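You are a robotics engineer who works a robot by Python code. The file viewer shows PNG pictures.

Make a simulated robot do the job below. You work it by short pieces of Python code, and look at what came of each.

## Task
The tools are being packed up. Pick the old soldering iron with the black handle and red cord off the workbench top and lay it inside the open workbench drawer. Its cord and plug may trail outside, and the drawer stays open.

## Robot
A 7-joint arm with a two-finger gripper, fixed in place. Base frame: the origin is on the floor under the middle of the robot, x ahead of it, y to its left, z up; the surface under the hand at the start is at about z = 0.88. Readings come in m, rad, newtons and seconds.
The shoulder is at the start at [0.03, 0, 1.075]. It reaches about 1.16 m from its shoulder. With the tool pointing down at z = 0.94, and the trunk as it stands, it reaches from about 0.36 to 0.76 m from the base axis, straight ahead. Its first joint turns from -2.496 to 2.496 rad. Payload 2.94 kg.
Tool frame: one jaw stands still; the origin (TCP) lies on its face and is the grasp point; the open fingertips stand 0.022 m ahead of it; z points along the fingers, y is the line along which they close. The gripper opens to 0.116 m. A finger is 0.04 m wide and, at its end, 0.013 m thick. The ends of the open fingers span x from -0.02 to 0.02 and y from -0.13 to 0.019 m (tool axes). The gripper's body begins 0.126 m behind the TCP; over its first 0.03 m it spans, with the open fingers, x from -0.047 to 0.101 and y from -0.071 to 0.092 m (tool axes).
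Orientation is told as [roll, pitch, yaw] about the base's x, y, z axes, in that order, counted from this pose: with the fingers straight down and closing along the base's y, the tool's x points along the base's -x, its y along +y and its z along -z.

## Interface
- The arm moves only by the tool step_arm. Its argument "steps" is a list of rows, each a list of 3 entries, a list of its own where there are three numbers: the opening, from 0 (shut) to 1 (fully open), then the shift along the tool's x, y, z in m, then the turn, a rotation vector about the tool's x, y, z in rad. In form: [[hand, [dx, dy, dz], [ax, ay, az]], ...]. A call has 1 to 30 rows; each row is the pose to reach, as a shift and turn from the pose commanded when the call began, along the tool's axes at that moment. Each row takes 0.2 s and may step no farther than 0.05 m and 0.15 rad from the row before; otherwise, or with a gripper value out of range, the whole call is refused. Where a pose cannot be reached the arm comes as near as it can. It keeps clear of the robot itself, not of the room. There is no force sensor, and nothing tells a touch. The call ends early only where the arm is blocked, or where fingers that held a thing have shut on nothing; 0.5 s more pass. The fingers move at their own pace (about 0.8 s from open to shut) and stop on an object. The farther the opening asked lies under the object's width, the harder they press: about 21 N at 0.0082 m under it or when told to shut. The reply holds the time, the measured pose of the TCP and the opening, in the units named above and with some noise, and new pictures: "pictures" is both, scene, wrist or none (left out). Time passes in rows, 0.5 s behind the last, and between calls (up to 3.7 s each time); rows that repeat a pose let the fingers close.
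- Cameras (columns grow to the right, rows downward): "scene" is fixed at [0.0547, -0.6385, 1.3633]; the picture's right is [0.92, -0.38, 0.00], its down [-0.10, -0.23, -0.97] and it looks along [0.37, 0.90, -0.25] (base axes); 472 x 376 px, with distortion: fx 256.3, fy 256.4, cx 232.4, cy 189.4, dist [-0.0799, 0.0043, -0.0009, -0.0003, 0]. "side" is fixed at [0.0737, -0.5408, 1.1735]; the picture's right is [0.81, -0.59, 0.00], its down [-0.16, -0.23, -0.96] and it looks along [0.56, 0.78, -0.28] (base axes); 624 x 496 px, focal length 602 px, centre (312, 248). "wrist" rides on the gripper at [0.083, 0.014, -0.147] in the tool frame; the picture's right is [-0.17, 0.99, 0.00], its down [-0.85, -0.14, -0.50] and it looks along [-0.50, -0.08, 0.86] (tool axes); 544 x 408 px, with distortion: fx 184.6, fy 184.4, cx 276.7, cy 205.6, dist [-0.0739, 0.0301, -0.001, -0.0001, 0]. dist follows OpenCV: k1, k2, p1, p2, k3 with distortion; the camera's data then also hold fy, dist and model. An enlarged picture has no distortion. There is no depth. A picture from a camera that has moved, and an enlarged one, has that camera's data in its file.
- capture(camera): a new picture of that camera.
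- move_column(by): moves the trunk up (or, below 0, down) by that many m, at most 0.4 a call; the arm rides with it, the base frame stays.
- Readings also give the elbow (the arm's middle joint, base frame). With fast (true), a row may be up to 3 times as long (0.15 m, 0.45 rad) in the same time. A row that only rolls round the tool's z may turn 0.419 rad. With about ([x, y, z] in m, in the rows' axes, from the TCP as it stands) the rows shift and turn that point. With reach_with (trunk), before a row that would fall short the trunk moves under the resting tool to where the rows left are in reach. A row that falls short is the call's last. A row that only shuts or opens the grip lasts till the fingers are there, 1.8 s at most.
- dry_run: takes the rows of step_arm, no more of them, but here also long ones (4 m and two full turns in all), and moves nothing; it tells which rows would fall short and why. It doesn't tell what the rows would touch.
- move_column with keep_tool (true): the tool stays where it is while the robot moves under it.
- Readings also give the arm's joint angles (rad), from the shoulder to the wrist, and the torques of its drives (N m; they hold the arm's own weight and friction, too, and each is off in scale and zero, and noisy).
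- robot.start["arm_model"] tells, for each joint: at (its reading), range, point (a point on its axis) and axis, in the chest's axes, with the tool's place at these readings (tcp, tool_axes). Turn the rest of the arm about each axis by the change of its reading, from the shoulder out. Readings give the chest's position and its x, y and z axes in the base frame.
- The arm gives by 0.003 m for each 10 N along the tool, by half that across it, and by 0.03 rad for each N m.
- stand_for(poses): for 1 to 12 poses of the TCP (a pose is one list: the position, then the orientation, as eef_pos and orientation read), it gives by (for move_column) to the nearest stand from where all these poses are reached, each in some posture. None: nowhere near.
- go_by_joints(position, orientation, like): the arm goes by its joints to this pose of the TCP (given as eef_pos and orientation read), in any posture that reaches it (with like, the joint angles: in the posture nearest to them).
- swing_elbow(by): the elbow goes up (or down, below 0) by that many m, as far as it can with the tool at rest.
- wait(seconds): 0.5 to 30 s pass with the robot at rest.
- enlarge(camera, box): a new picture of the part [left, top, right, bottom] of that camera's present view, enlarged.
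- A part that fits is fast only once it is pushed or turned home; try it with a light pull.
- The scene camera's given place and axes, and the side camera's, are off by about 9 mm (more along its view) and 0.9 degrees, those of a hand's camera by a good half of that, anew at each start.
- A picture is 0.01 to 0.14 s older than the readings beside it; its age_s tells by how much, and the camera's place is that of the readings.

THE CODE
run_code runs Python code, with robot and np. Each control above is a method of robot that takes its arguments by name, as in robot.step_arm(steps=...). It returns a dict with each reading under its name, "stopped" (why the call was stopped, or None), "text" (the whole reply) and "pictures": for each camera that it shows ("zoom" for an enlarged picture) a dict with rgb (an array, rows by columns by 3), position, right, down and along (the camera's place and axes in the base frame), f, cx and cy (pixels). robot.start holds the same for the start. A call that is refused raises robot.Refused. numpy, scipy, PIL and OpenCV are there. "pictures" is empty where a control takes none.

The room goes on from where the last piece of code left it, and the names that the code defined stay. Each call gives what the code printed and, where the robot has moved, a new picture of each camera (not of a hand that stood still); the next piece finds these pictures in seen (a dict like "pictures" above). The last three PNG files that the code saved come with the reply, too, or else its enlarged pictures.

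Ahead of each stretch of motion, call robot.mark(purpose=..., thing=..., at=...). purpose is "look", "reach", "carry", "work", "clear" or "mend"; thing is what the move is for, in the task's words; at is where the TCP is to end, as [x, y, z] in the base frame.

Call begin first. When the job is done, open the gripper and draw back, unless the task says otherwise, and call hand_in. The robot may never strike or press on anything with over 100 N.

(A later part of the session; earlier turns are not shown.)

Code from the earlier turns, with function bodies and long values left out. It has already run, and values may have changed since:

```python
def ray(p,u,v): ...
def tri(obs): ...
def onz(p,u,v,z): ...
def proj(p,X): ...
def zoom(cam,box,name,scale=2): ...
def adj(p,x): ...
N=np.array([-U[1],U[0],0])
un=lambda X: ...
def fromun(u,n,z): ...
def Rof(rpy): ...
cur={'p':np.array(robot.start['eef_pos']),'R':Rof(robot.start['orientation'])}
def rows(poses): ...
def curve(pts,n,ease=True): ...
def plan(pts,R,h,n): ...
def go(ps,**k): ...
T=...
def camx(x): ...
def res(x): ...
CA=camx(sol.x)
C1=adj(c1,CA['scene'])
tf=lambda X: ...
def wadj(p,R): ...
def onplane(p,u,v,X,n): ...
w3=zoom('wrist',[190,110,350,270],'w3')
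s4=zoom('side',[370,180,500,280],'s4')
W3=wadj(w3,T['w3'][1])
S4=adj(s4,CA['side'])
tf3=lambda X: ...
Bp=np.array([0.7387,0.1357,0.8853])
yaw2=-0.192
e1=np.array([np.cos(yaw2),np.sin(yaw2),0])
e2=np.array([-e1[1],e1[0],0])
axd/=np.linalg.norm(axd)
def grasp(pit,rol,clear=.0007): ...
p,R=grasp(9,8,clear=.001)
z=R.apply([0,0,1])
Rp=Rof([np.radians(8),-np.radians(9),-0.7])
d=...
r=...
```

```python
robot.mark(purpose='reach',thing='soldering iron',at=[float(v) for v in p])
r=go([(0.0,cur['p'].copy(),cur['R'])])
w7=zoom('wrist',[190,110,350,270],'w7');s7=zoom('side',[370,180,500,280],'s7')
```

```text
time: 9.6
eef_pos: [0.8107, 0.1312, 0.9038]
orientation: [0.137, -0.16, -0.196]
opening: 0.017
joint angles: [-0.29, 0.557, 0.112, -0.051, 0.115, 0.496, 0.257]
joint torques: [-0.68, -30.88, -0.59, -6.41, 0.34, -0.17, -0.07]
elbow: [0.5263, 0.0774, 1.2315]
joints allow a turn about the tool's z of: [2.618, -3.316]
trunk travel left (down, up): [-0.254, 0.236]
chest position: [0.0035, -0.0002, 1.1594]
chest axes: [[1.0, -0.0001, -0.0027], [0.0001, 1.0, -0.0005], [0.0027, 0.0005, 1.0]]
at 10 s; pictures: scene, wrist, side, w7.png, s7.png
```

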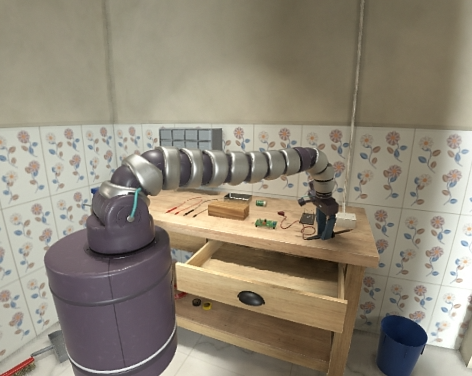

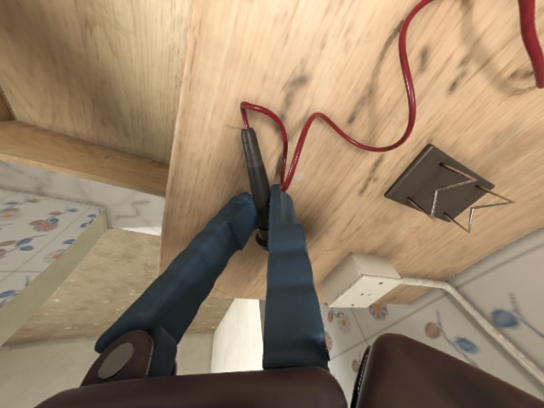

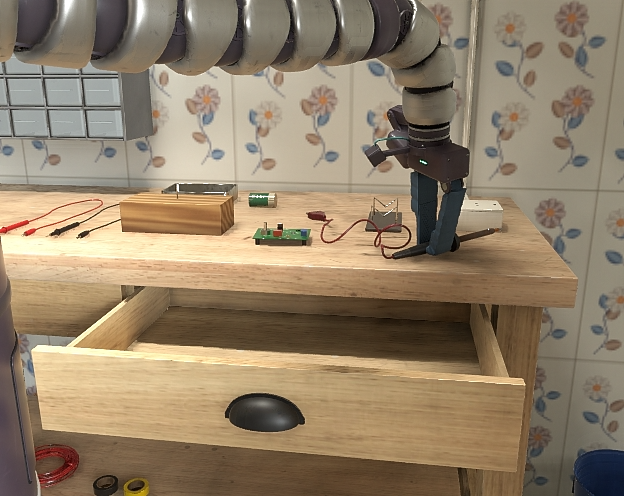

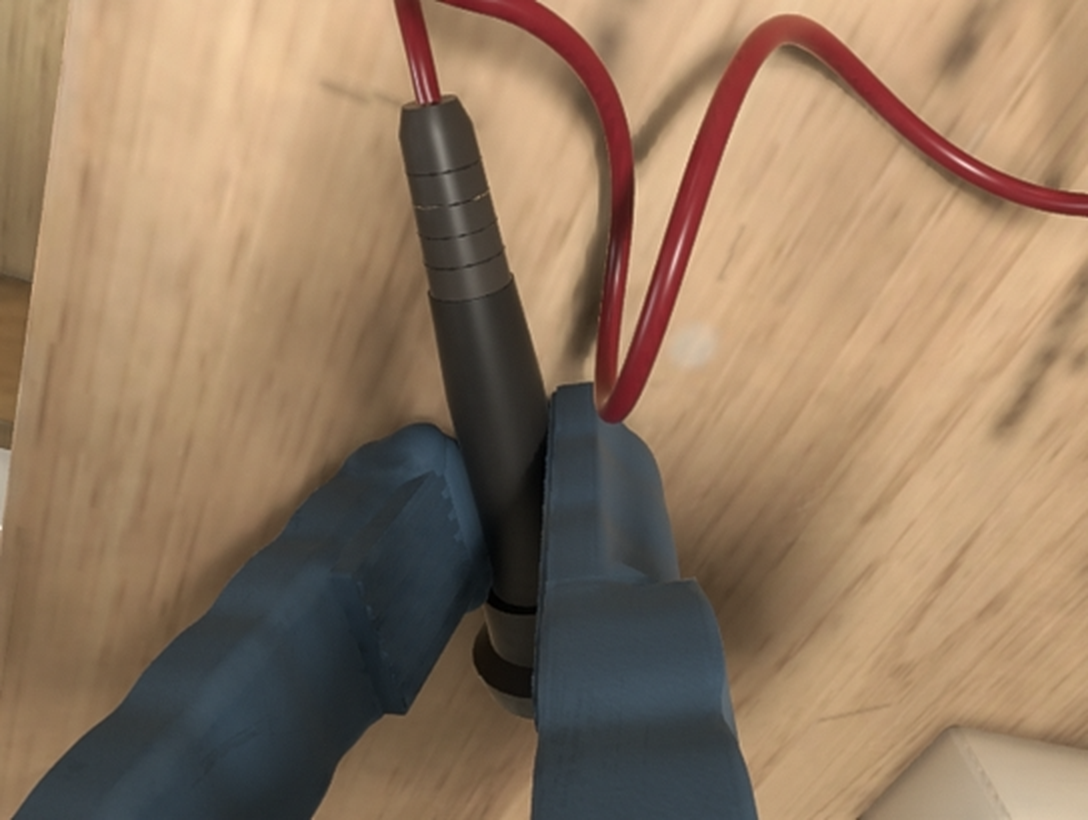

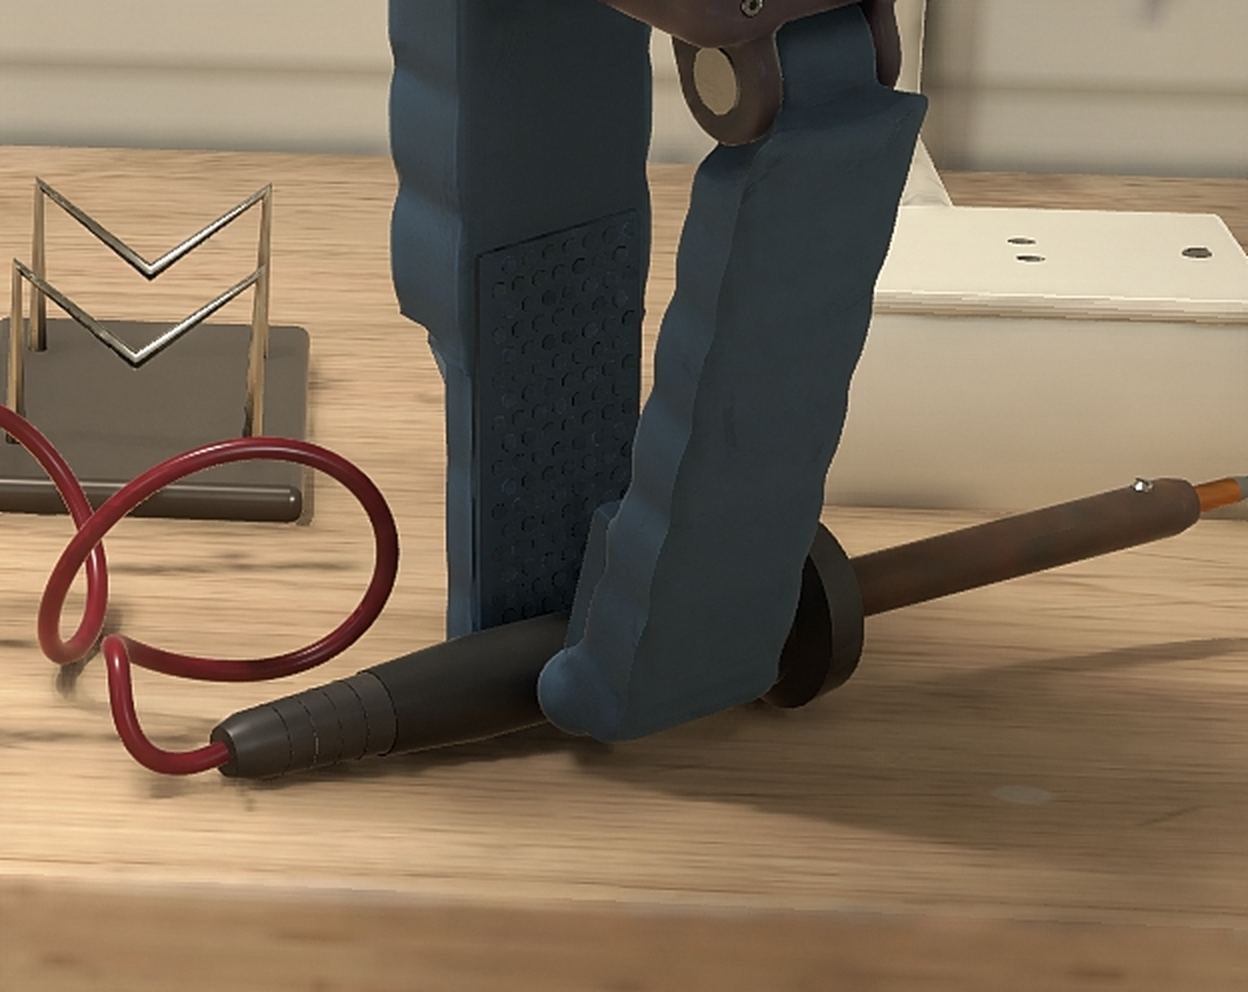

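```python
Gp=np.array(r['eef_pos']);GR=Rof(r['orientation'])
cur['p']=cur['p']+np.array([0,-.0003,-.0015]);cur['R']=Rof([.138,-.159,-.195])
up=cur['p']-.055*z-.02*N
ps=plan([cur['p']-.035*z,up],cur['R'],0,5)
d=robot.dry_run(steps=rows(ps))['text'];print(d)
if 'every row' in d:
    robot.mark(purpose='carry',thing='soldering iron',at=[float(v) for v in fromun(.39,.455,.748)])
    r=go(ps)
    w8=zoom('wrist',[190,110,350,270],'w8');s8=zoom('side',[240,130,520,330],'s8')
```

```text
every row is in reach
time: 11.1
eef_pos: [0.7854, 0.1127, 0.9586]
orientation: [0.137, -0.16, -0.196]
opening: 0.017
joint angles: [-0.314, 0.45, 0.141, 0.075, 0.04, 0.429, 0.209]
joint torques: [0.34, -32.72, -2.28, -6.67, 0.21, -0.66, 0.0]
elbow: [0.5065, 0.0698, 1.3179]
joints allow a turn about the tool's z of: [2.793, -3.316]
trunk travel left (down, up): [-0.254, 0.236]
chest position: [0.0035, -0.0002, 1.1594]
chest axes: [[1.0, 0.0, -0.0026], [0.0, 1.0, -0.0005], [0.0026, 0.0005, 1.0]]
at 11 s; pictures: scene, wrist, side, w8.png, s8.png
```

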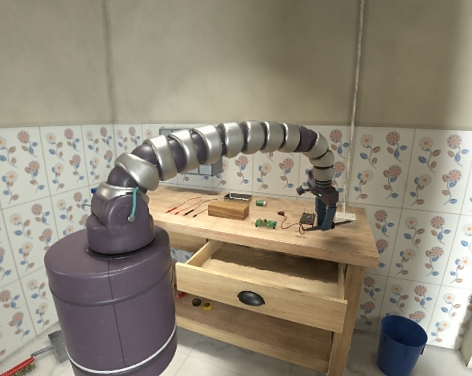

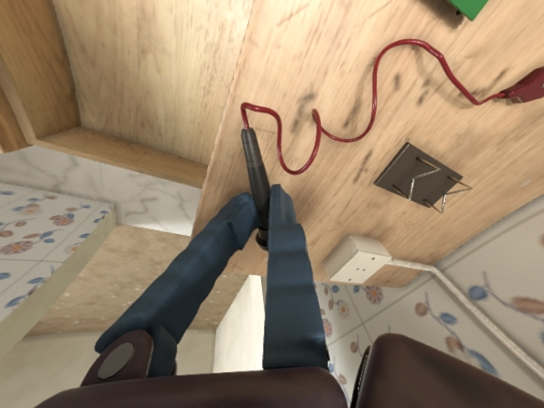

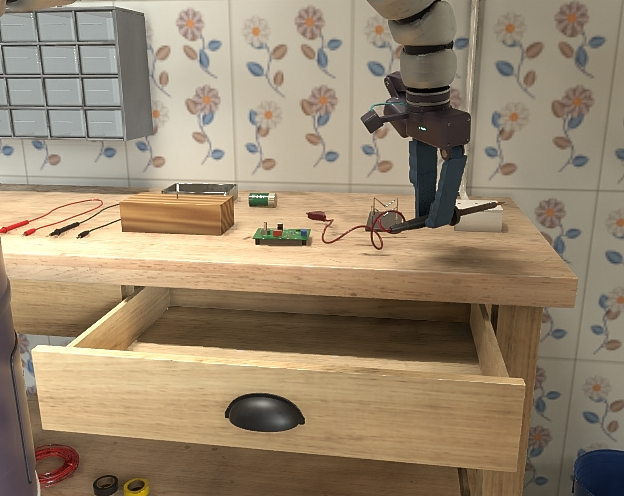

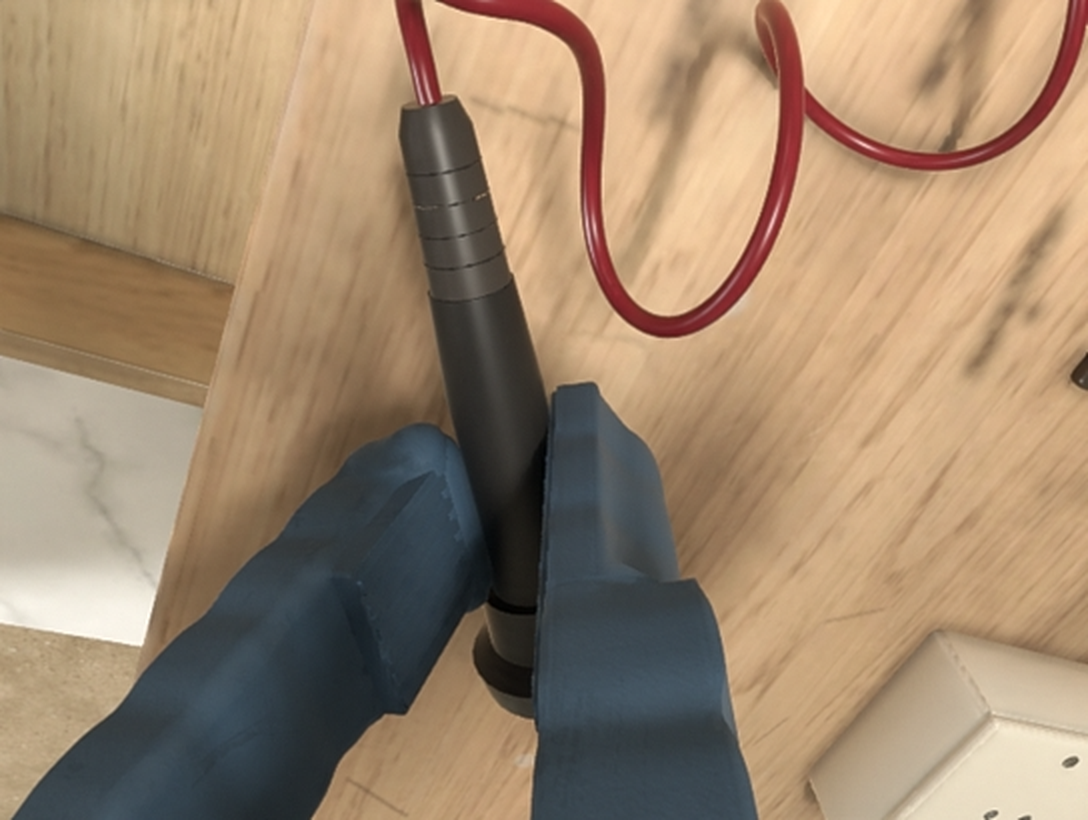

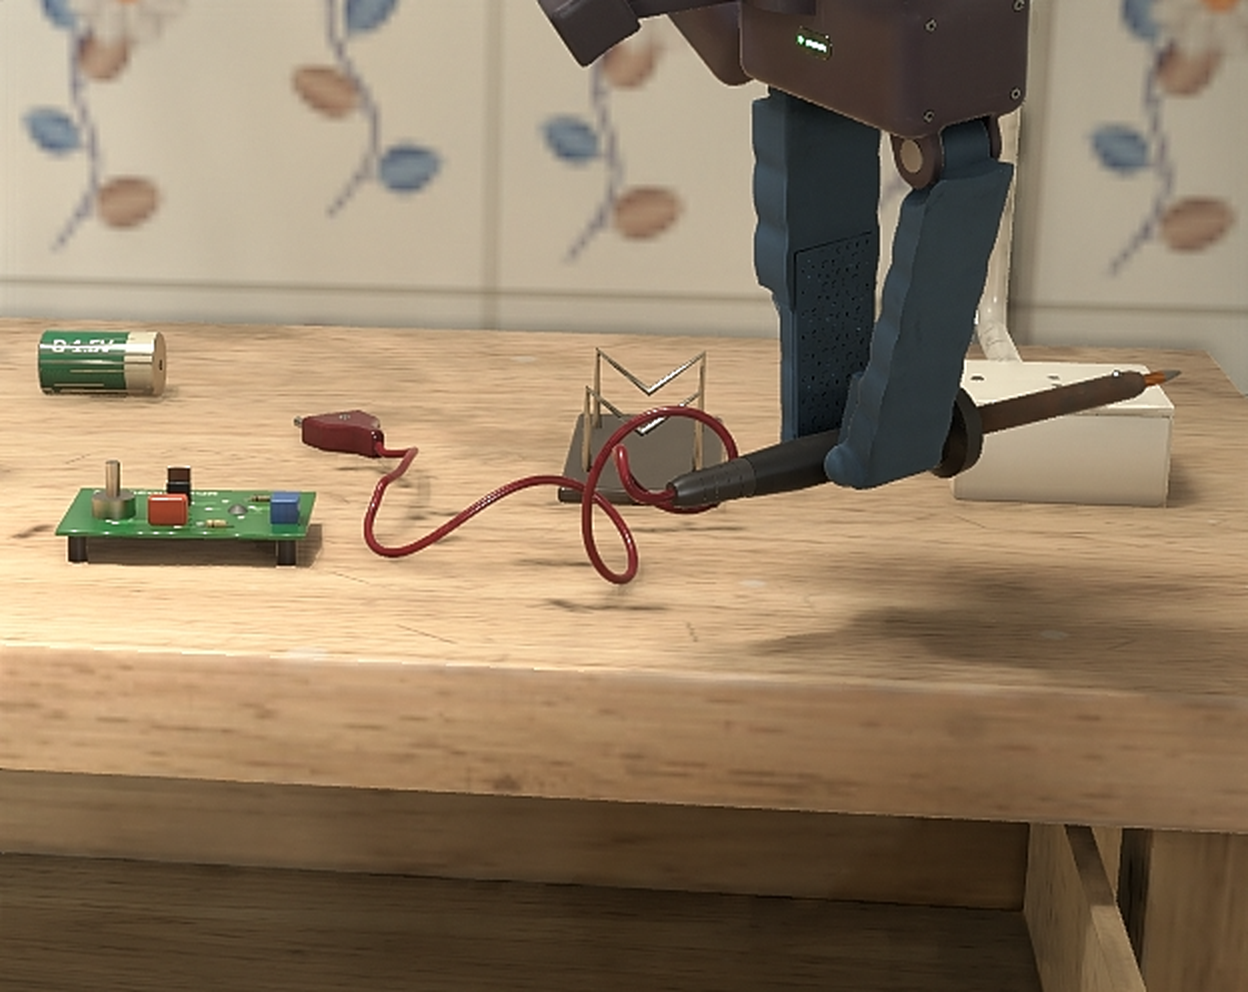

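```python
Rp=Rof([.138,-.159,-0.53])
fin=fromun(.39,.458,.747)
hov=fromun(.405,.445,.885)
ps=plan([fromun(.485,.52,.975),fromun(.455,.425,.96),hov],Rp,0,12)
for h_,p_,R_ in ps: print(un(p_),'tip',un(p_+R_.apply([-.15,-.009,.018])),'butt',un(p_+R_.apply([.0735,-.009,.007])))
d=robot.dry_run(steps=rows(ps+[(0,fin,Rp)]))['text'];print(d)
if 'every row' in d:
    robot.mark(purpose='carry',thing='soldering iron',at=[float(v) for v in fin])
    r=go(ps)
    w9=zoom('wrist',[60,80,360,305],'w9');s9=zoom('side',[240,170,530,400],'s9');c9=zoom('scene',[240,185,380,315],'c9')
```

```text
[0.4856 0.6195 0.959 ] tip [0.6166 0.6951 0.9639] butt [0.4297 0.5746 0.9393]
[0.485  0.6039 0.961 ] tip [0.6176 0.6768 0.9659] butt [0.4282 0.5602 0.9413]
[0.4836 0.5831 0.963 ] tip [0.6181 0.6522 0.9679] butt [0.4256 0.5409 0.9433]
[0.4809 0.5582 0.9641] tip [0.6176 0.623  0.969 ] butt [0.4215 0.518  0.9444]
[0.4762 0.531  0.9634] tip [0.6151 0.5907 0.9683] butt [0.4154 0.4929 0.9437]
[0.469  0.5032 0.9597] tip [0.6101 0.5575 0.9646] butt [0.4068 0.4674 0.94  ]
[0.4588 0.4773 0.9517] tip [0.602  0.5262 0.9567] butt [0.3953 0.4439 0.932 ]
[0.4458 0.4569 0.9386] tip [0.5906 0.5006 0.9435] butt [0.3811 0.4259 0.9189]
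[0.4315 0.4455 0.9217] tip [0.5777 0.4844 0.9267] butt [0.3658 0.4166 0.902 ]
[0.419  0.4423 0.9052] tip [0.5662 0.4772 0.9101] butt [0.3526 0.4153 0.8855]
[0.41   0.4434 0.8924] tip [0.5579 0.4752 0.8973] butt [0.343  0.4177 0.8727]
[0.405 0.445 0.885] tip [0.5532 0.4751 0.8899] butt [0.3377 0.4201 0.8653]
every row is in reach
time: 14.4
eef_pos: [0.6006, 0.0354, 0.8864]
orientation: [0.136, -0.159, -0.523]
opening: 0.017
joint angles: [-0.101, 0.288, 0.075, 0.436, -0.164, 0.108, 0.641]
joint torques: [-0.05, -24.69, -2.48, -3.95, 0.0, -0.48, -0.01]
elbow: [0.4314, 0.0071, 1.3858]
joints allow a turn about the tool's z of: [2.967, -4.014]
trunk travel left (down, up): [-0.254, 0.236]
chest position: [0.0021, 0.0, 1.1604]
chest axes: [[1.0, 0.0, -0.0021], [0.0, 1.0, -0.0001], [0.0021, 0.0001, 1.0]]
at 14 s; pictures: scene, wrist, side, w9.png, s9.png, c9.png
```

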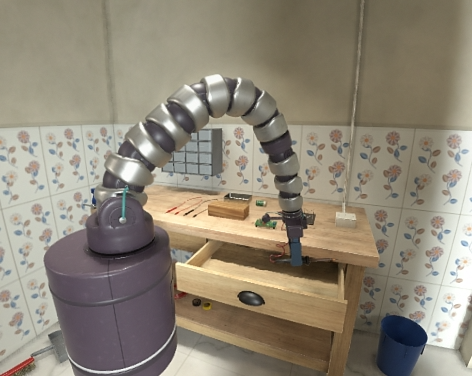

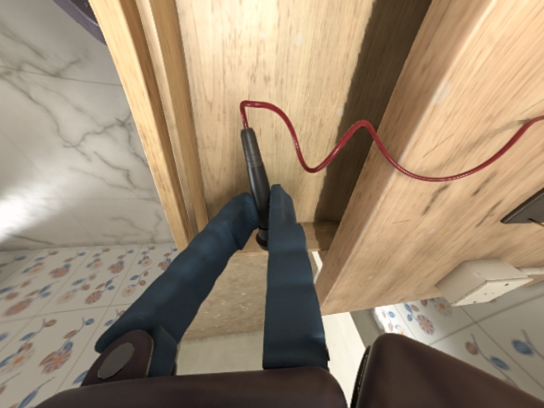

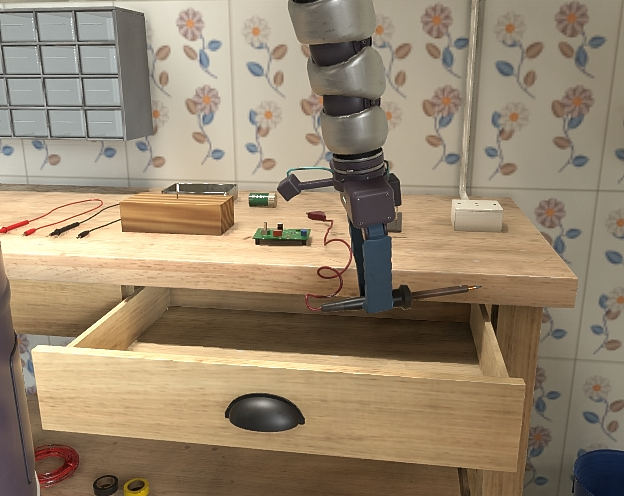

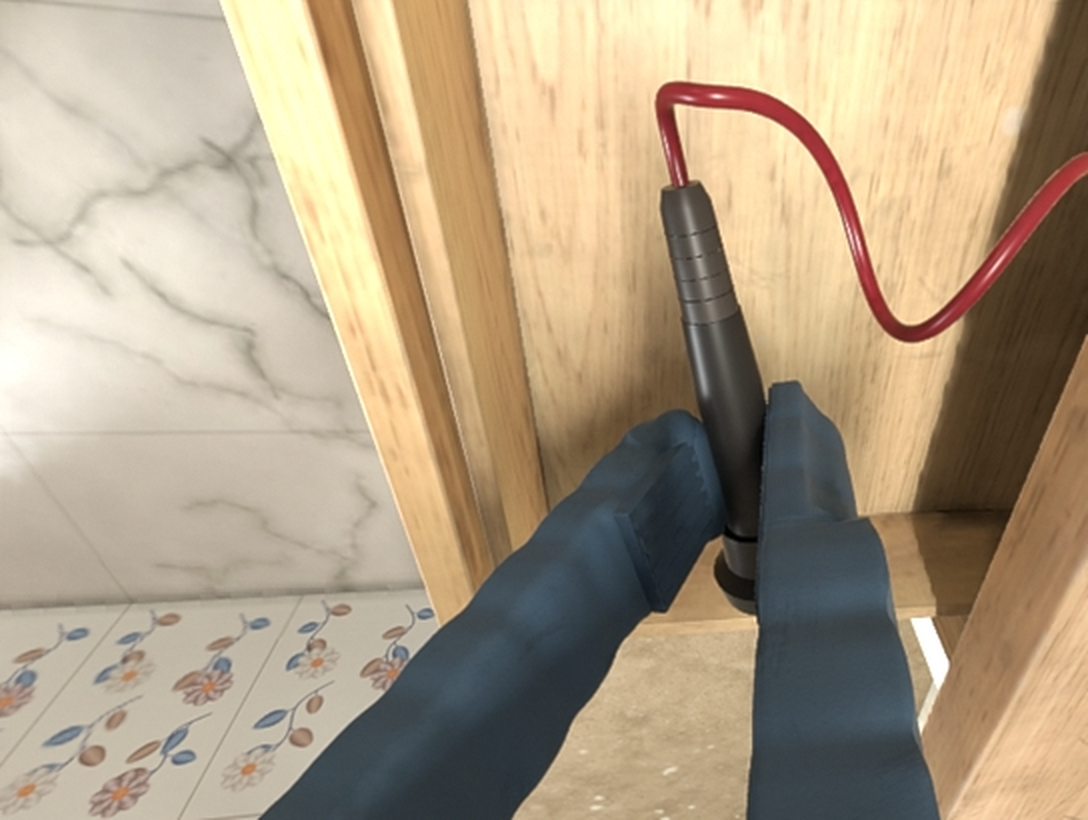

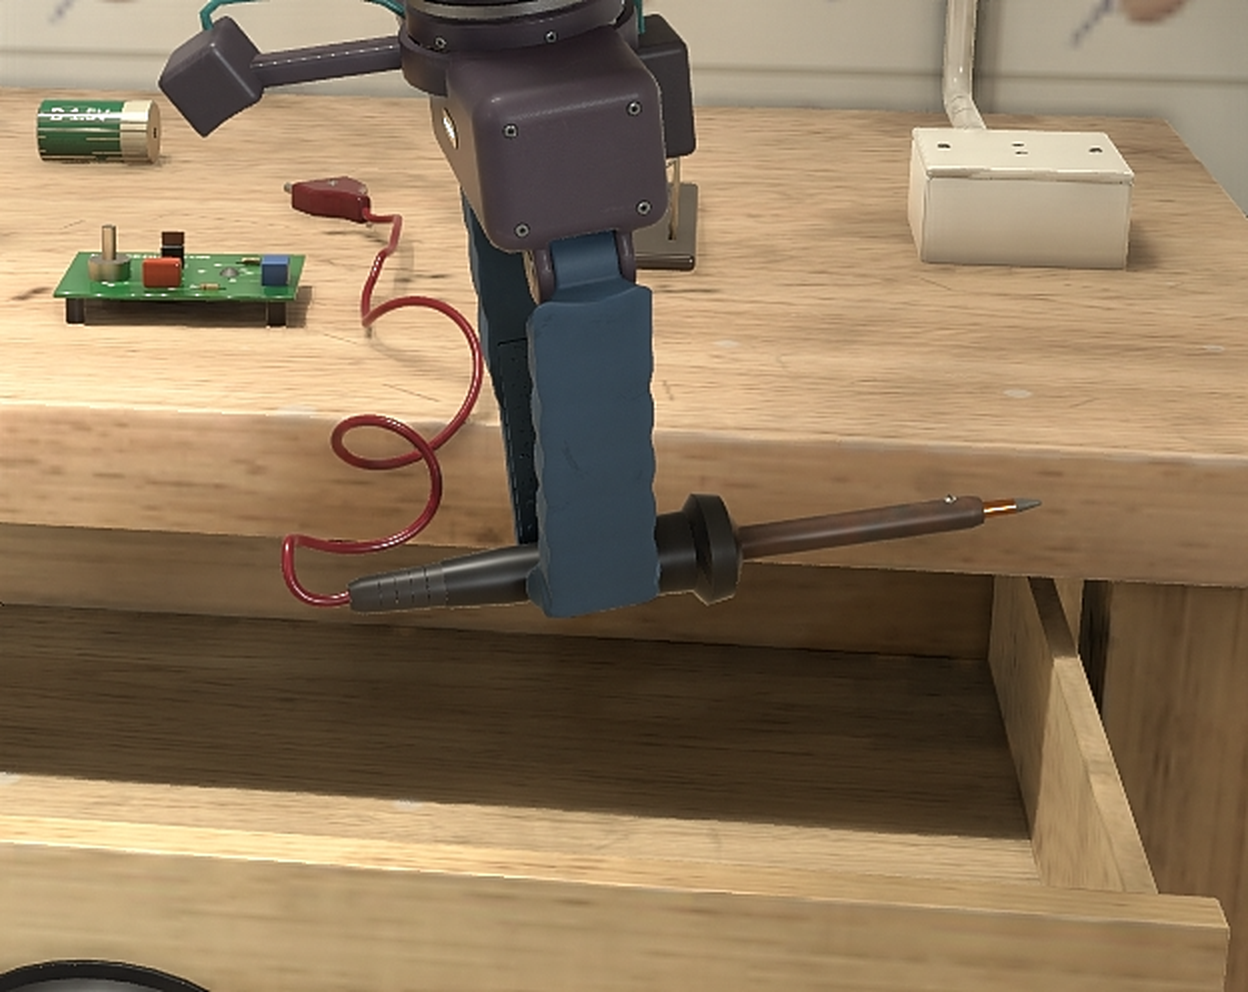

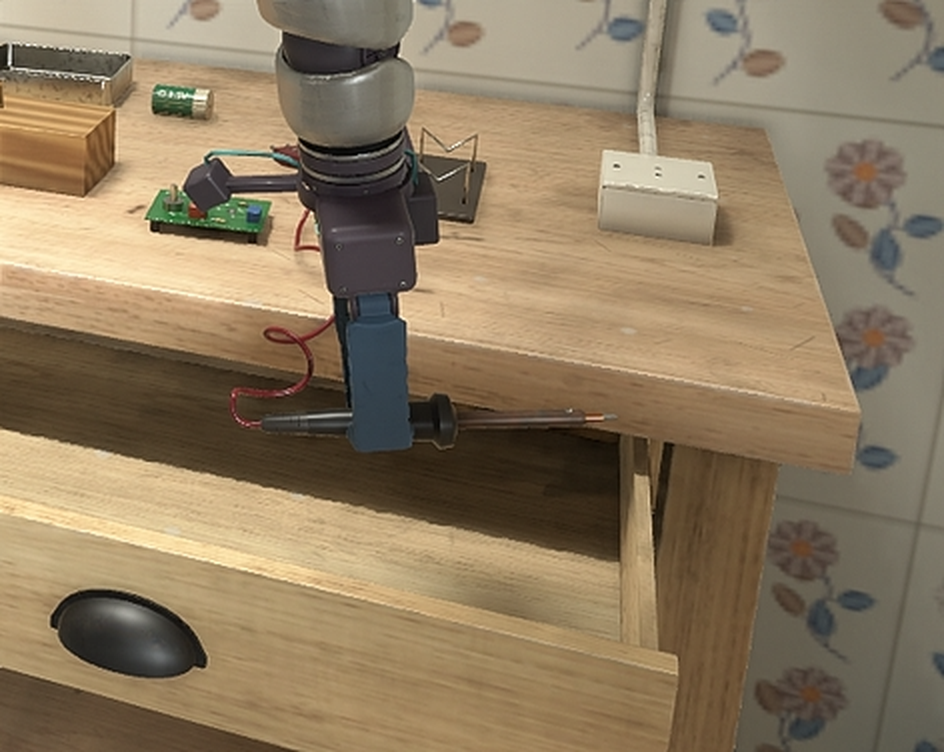

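```python
T['w9']=(np.array(r['eef_pos']),Rof(r['orientation']))
W9=wadj(w9,T['w9'][1]);S9=adj(s9,CA['side']);C9=adj(c9,CA['scene'])
tf9=lambda X:T['w9'][1].inv().apply(X-T['w9'][0]).round(4)
for n,o in(('spot',[(W9,1012,121),(S9,405,804),(C9,301,498)]),('shadow',[(W9,915,512),(S9,1031,840),(C9,619,561)]),('butt',[(W9,681,186),(S9,351,596),(C9,263,424)]),('tip',[(S9,1041,502),(C9,617,416)]),('collar',[(W9,750,578),(S9,718,548),(C9,444,420)])):
    X,e=tri(o);print(n,un(X),e,tf9(X))
print('floor front edge',un(onz(W9,548,508,.722)),un(onz(W9,470,0,.722)))
print('bench edge',un(onz(S9,500,425,.88)),un(onz(C9,420,335,.88)))
X=onplane(S9,1041,502,T['w9'][0]+T['w9'][1].apply([0,-.009,0]),T['w9'][1].apply([0,1,0]));print('tip',un(X),tf9(X))
```

```text
spot [0.3434 0.5709 0.7186] [0.0006, 0.0017, 0.0021] [0.055  0.1145 0.1783]
shadow [0.578  0.5764 0.7198] [0.0004, 0.0008, 0.0009] [-0.171   0.0575  0.2059]
butt [0.3393 0.419  0.8663] [0.0003, 0.0006, 0.0003] [ 0.0726 -0.0097  0.0075]
tip [0.5556 0.4735 0.8902] [0.0, 0.0] [-0.1515 -0.0119  0.019 ]
collar [0.4525 0.4394 0.8821] [0.0001, 0.0007, 0.0008] [-0.0432 -0.0181  0.0089]
floor front edge [0.5608 0.3453 0.722 ] [0.3174 0.349  0.722 ]
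bench edge [0.3756 0.5571 0.88  ] [0.4247 0.5602 0.88  ]
tip [0.5562 0.4769 0.889 ] [-0.1526 -0.009   0.0208]
at 14 s; pictures: none, as the robot has not moved
```

```python
cur['p']=cur['p']+0.7*(np.array(r['eef_pos'])-cur['p'])
fin=fromun(.39,.455,.7445)
ps=plan([fromun(.39,.452,.83),fin],Rp,0,9)
d=robot.dry_run(steps=rows(ps))['text'];print(d)
if 'every row' in d:
    robot.mark(purpose='carry',thing='soldering iron',at=[float(v) for v in fin])
    r=go(ps);print(fin)
    w10=zoom('wrist',[160,80,400,260],'w10');s10=zoom('side',[240,170,530,400],'s10');c10=zoom('scene',[240,195,360,305],'c10')
```

```text
every row is in reach
time: 16.5
eef_pos: [0.5957, 0.0542, 0.7463]
orientation: [0.138, -0.162, -0.524]
opening: 0.017
joint angles: [-0.147, 0.4, 0.07, 0.41, -0.154, 0.028, 0.674]
joint torques: [-0.3, -17.57, -3.05, 1.12, -0.02, 1.27, 0.02]
elbow: [0.472, 0.0302, 1.2618]
joints allow a turn about the tool's z of: [3.142, -4.014]
trunk travel left (down, up): [-0.254, 0.236]
chest position: [0.002, 0.0002, 1.1605]
chest axes: [[1.0, 0.0, -0.002], [0.0, 1.0, -0.0003], [0.002, 0.0003, 1.0]]
[0.59688018 0.0534701  0.7445    ]
at 17 s; pictures: scene, wrist, side, w10.png, s10.png, c10.png
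```

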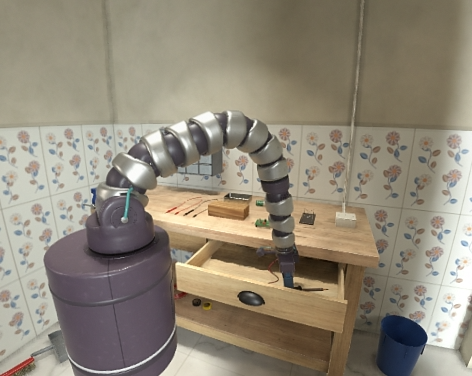

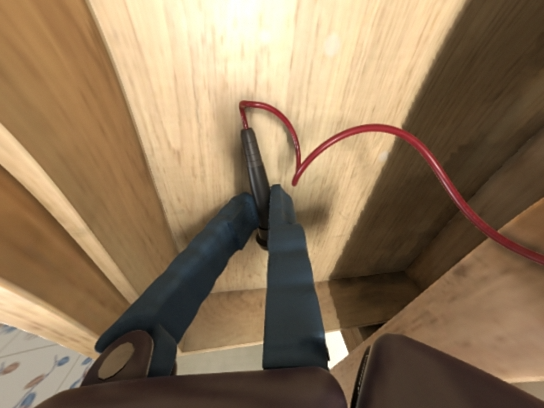

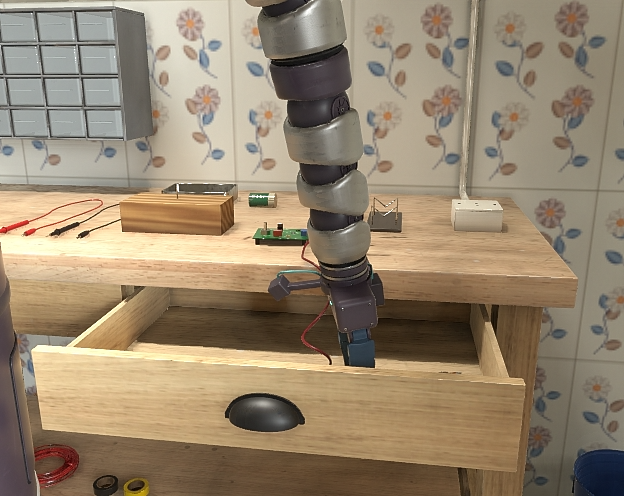

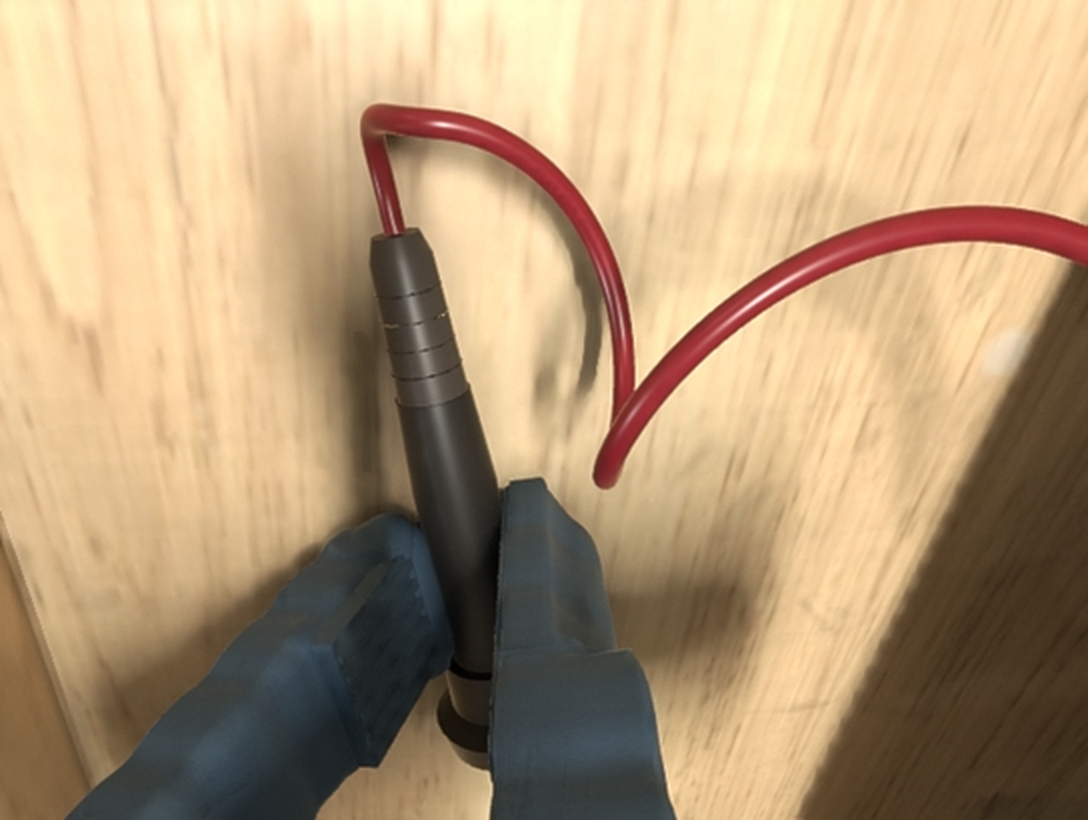

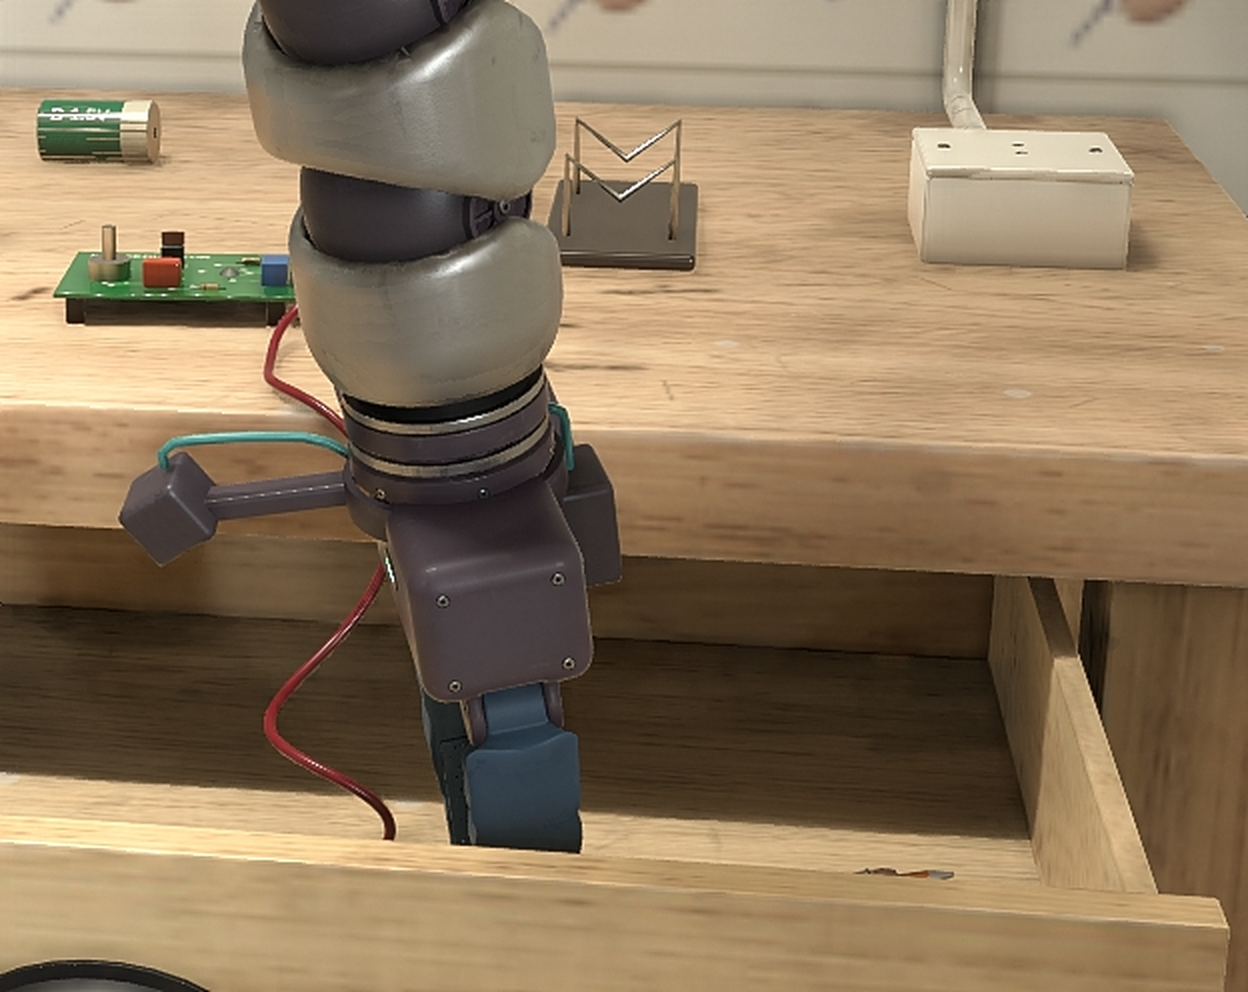

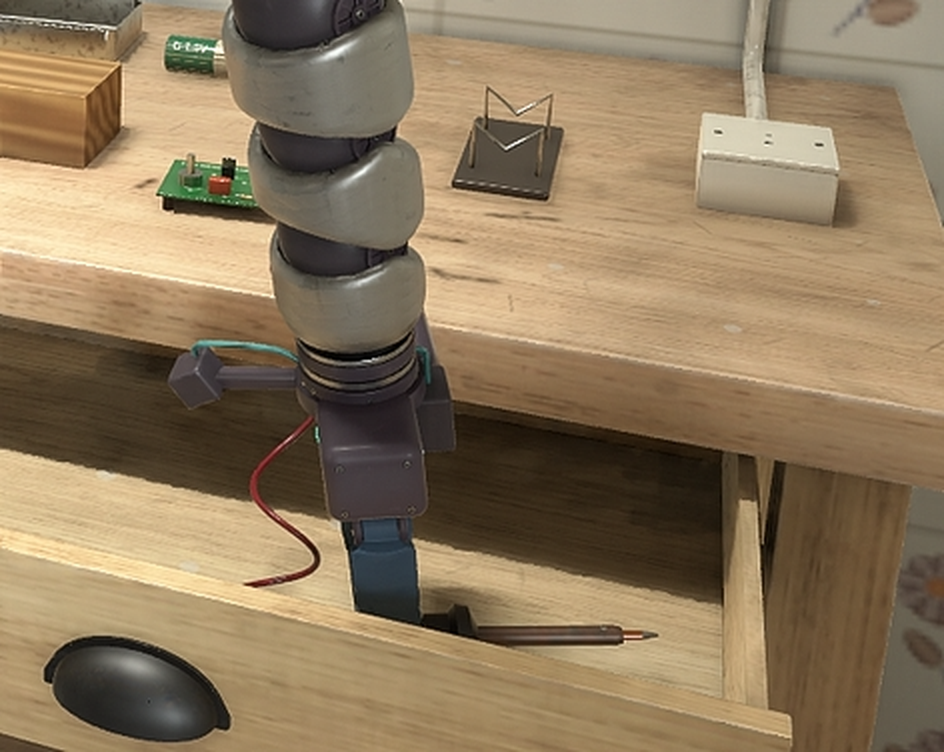

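```python
R10=Rof(r['orientation']);W10=wadj(w10,R10);C10=adj(c10,CA['scene']);WF=wadj(seen['wrist'],R10)
for n,o in(('spot',[(W10,1010,352),(W9,1012,121)]),('spot',[(W10,1010,352),(S9,405,804),(C9,301,498)]),('spotB',[(WF,333,42),(C10,188,567)])):
    X,e=tri(o);print(n,un(X),e)
print('butt',un(np.array(r['eef_pos'])+R10.apply([.0726,-.0097,.0075])),'at grasp',Gp+GR.apply([.0726,-.0097,.0075]))
W7=wadj(w7,GR);print('bench spot at grasp',tri([(W7,692,345),(C1,403,526)]))
```

```text
spot [0.3422 0.5684 0.7229] [0.0, 0.0]
spot [0.3436 0.5722 0.7182] [0.0005, 0.002, 0.0018]
spotB [0.2624 0.4892 0.7194] [0.0004, 0.0004]
butt [0.3227 0.4291 0.7259] at grasp [0.74009576 0.136466   0.88359084]
bench spot at grasp (array([0.8014, 0.1638, 0.8798]), [0.002, 0.002])
at 17 s; pictures: none, as the robot has not moved
```

```python
dn=cur['p']+np.array([0,0,-.0027])
robot.mark(purpose='carry',thing='soldering iron',at=[float(v) for v in dn])
r=go([(0,dn,Rp)])
robot.mark(purpose='clear',thing='soldering iron',at=[float(v) for v in dn])
r=go([(0.29,dn,Rp)])
w11=zoom('wrist',[160,80,400,260],'w11');c11=zoom('scene',[240,195,360,305],'c11')
```

```text
time: 17.0
eef_pos: [0.5958, 0.0542, 0.7462]
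orientation: [0.136, -0.162, -0.524]
opening: 0.0163
joint angles: [-0.145, 0.401, 0.068, 0.41, -0.154, 0.03, 0.675]
joint torques: [0.65, -3.25, -0.45, 4.46, -0.04, 0.66, -0.05]
elbow: [0.468, 0.0321, 1.2606]
joints allow a turn about the tool's z of: [3.142, -4.014]
trunk travel left (down, up): [-0.254, 0.236]
chest position: [0.0018, 0.0004, 1.1608]
chest axes: [[1.0, 0.0001, -0.0015], [-0.0001, 1.0, -0.0003], [0.0015, 0.0003, 1.0]]
time: 17.9
eef_pos: [0.596, 0.0539, 0.7458]
orientation: [0.142, -0.156, -0.535]
opening: 0.0337
joint angles: [-0.155, 0.401, 0.086, 0.408, -0.157, 0.031, 0.667]
joint torques: [0.32, -2.48, -2.99, 6.4, -0.09, 1.33, 0.05]
elbow: [0.4686, 0.0278, 1.259]
joints allow a turn about the tool's z of: [3.142, -4.014]
trunk travel left (down, up): [-0.254, 0.236]
chest position: [0.0019, 0.0004, 1.1606]
chest axes: [[1.0, 0.0, -0.0015], [0.0, 1.0, -0.0002], [0.0015, 0.0002, 1.0]]
at 18 s; pictures: scene, wrist, side, w11.png, c11.png
```

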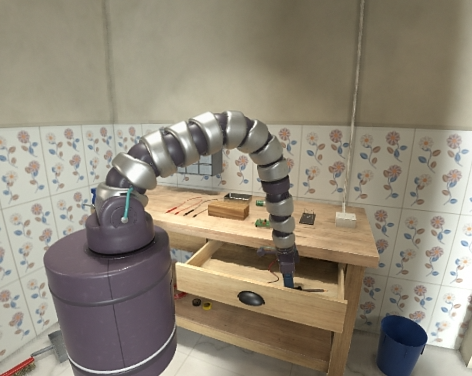

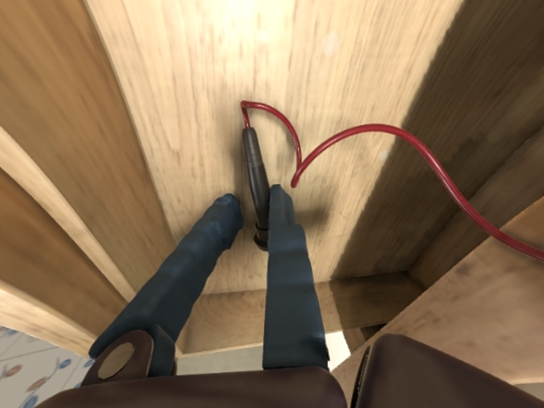

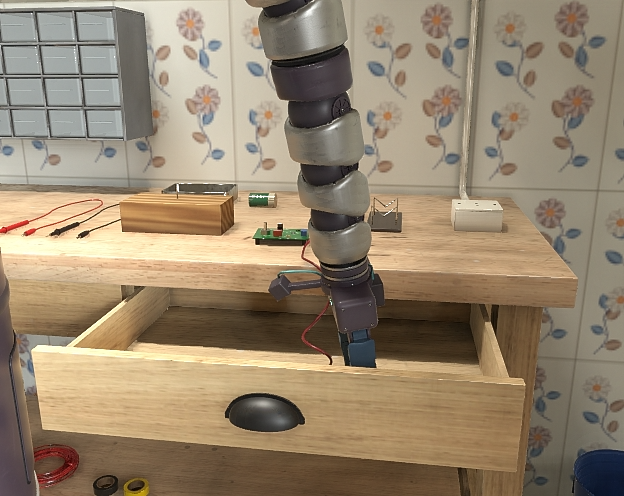

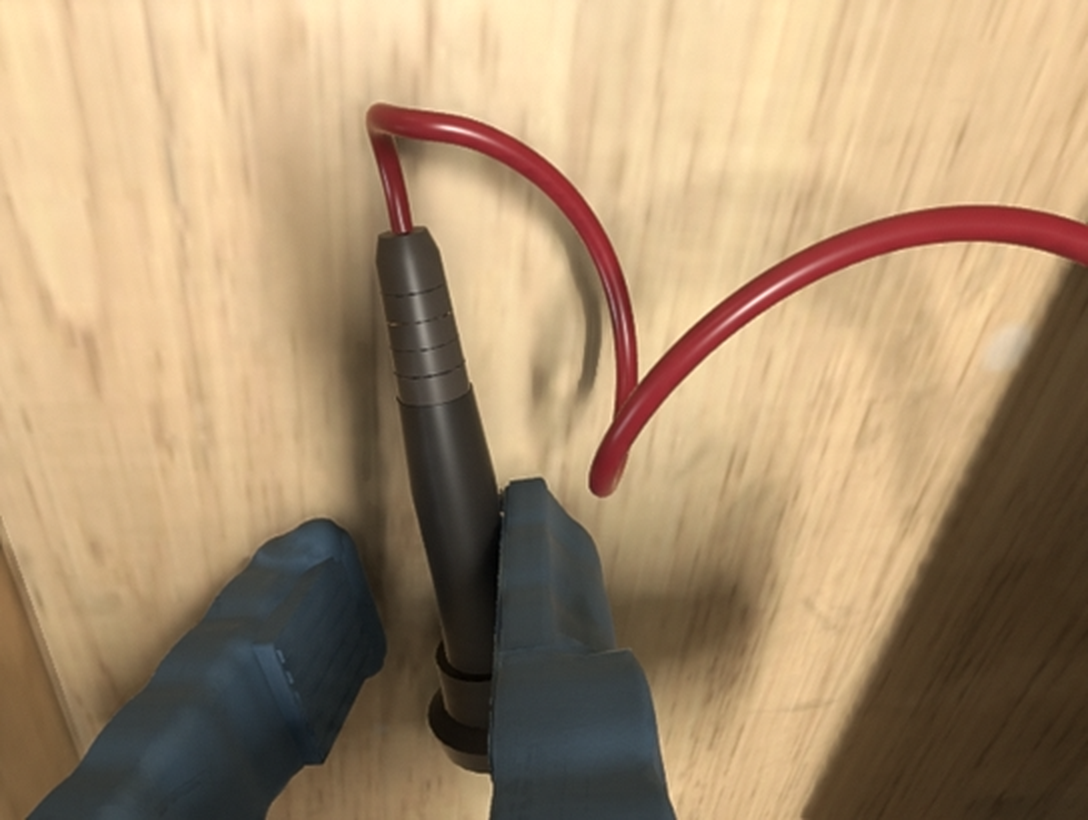

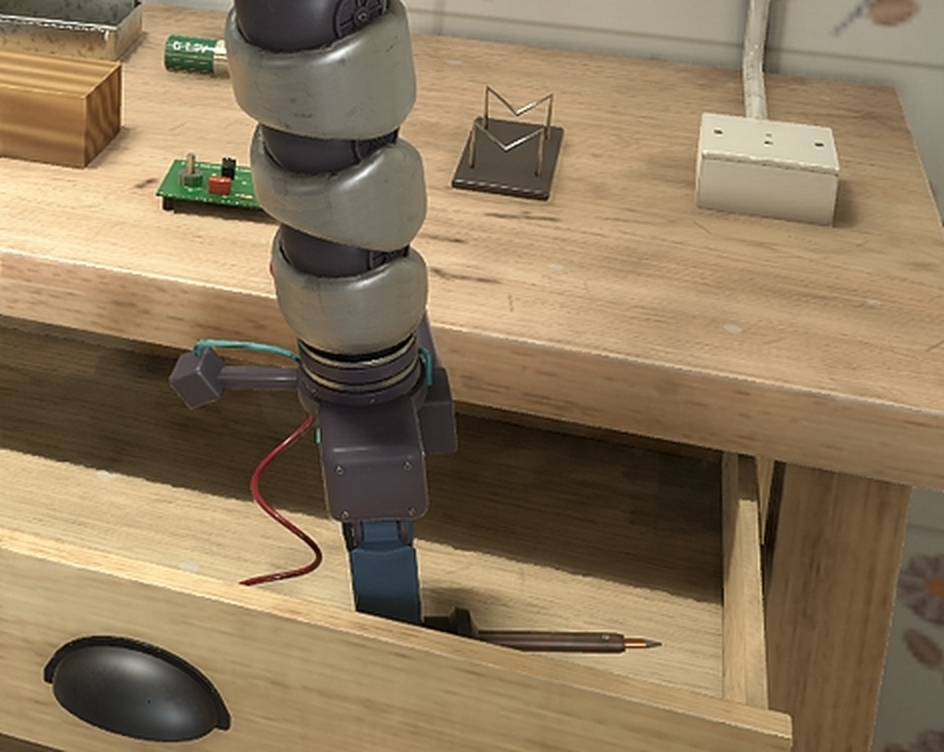

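```python
top=fromun(.40,.44,1.03)
ps=plan([fromun(.393,.457,.80),fromun(.396,.455,.90),top],Rp,0.29,10)
ps=[(float(np.interp(p_[2],[.88,1.01],[.29,1.0])),p_,R_) for h_,p_,R_ in ps]
d=robot.dry_run(steps=rows(ps))['text'];print(d)
if 'every row' in d:
    robot.mark(purpose='clear',thing='soldering iron',at=[float(v) for v in top])
    r=go(ps)
    s12=zoom('side',[240,170,530,400],'s12');c12=zoom('scene',[240,195,360,305],'c12');w12=zoom('wrist',[150,50,400,240],'w12')
```

```text
every row is in reach
time: 20.2
eef_pos: [0.593, 0.0351, 1.0296]
orientation: [0.142, -0.162, -0.535]
opening: 0.1159
joint angles: [-0.119, 0.19, 0.091, 0.426, -0.188, 0.218, 0.663]
joint torques: [-0.49, -21.5, -2.66, -2.92, 0.03, -0.8, -0.05]
elbow: [0.3703, 0.0022, 1.486]
joints allow a turn about the tool's z of: [2.793, -4.014]
trunk travel left (down, up): [-0.254, 0.236]
chest position: [0.002, 0.0001, 1.1606]
chest axes: [[1.0, 0.0, -0.0016], [0.0, 1.0, 0.0], [0.0016, 0.0, 1.0]]
at 20 s; pictures: scene, wrist, side, s12.png, c12.png, w12.png
```

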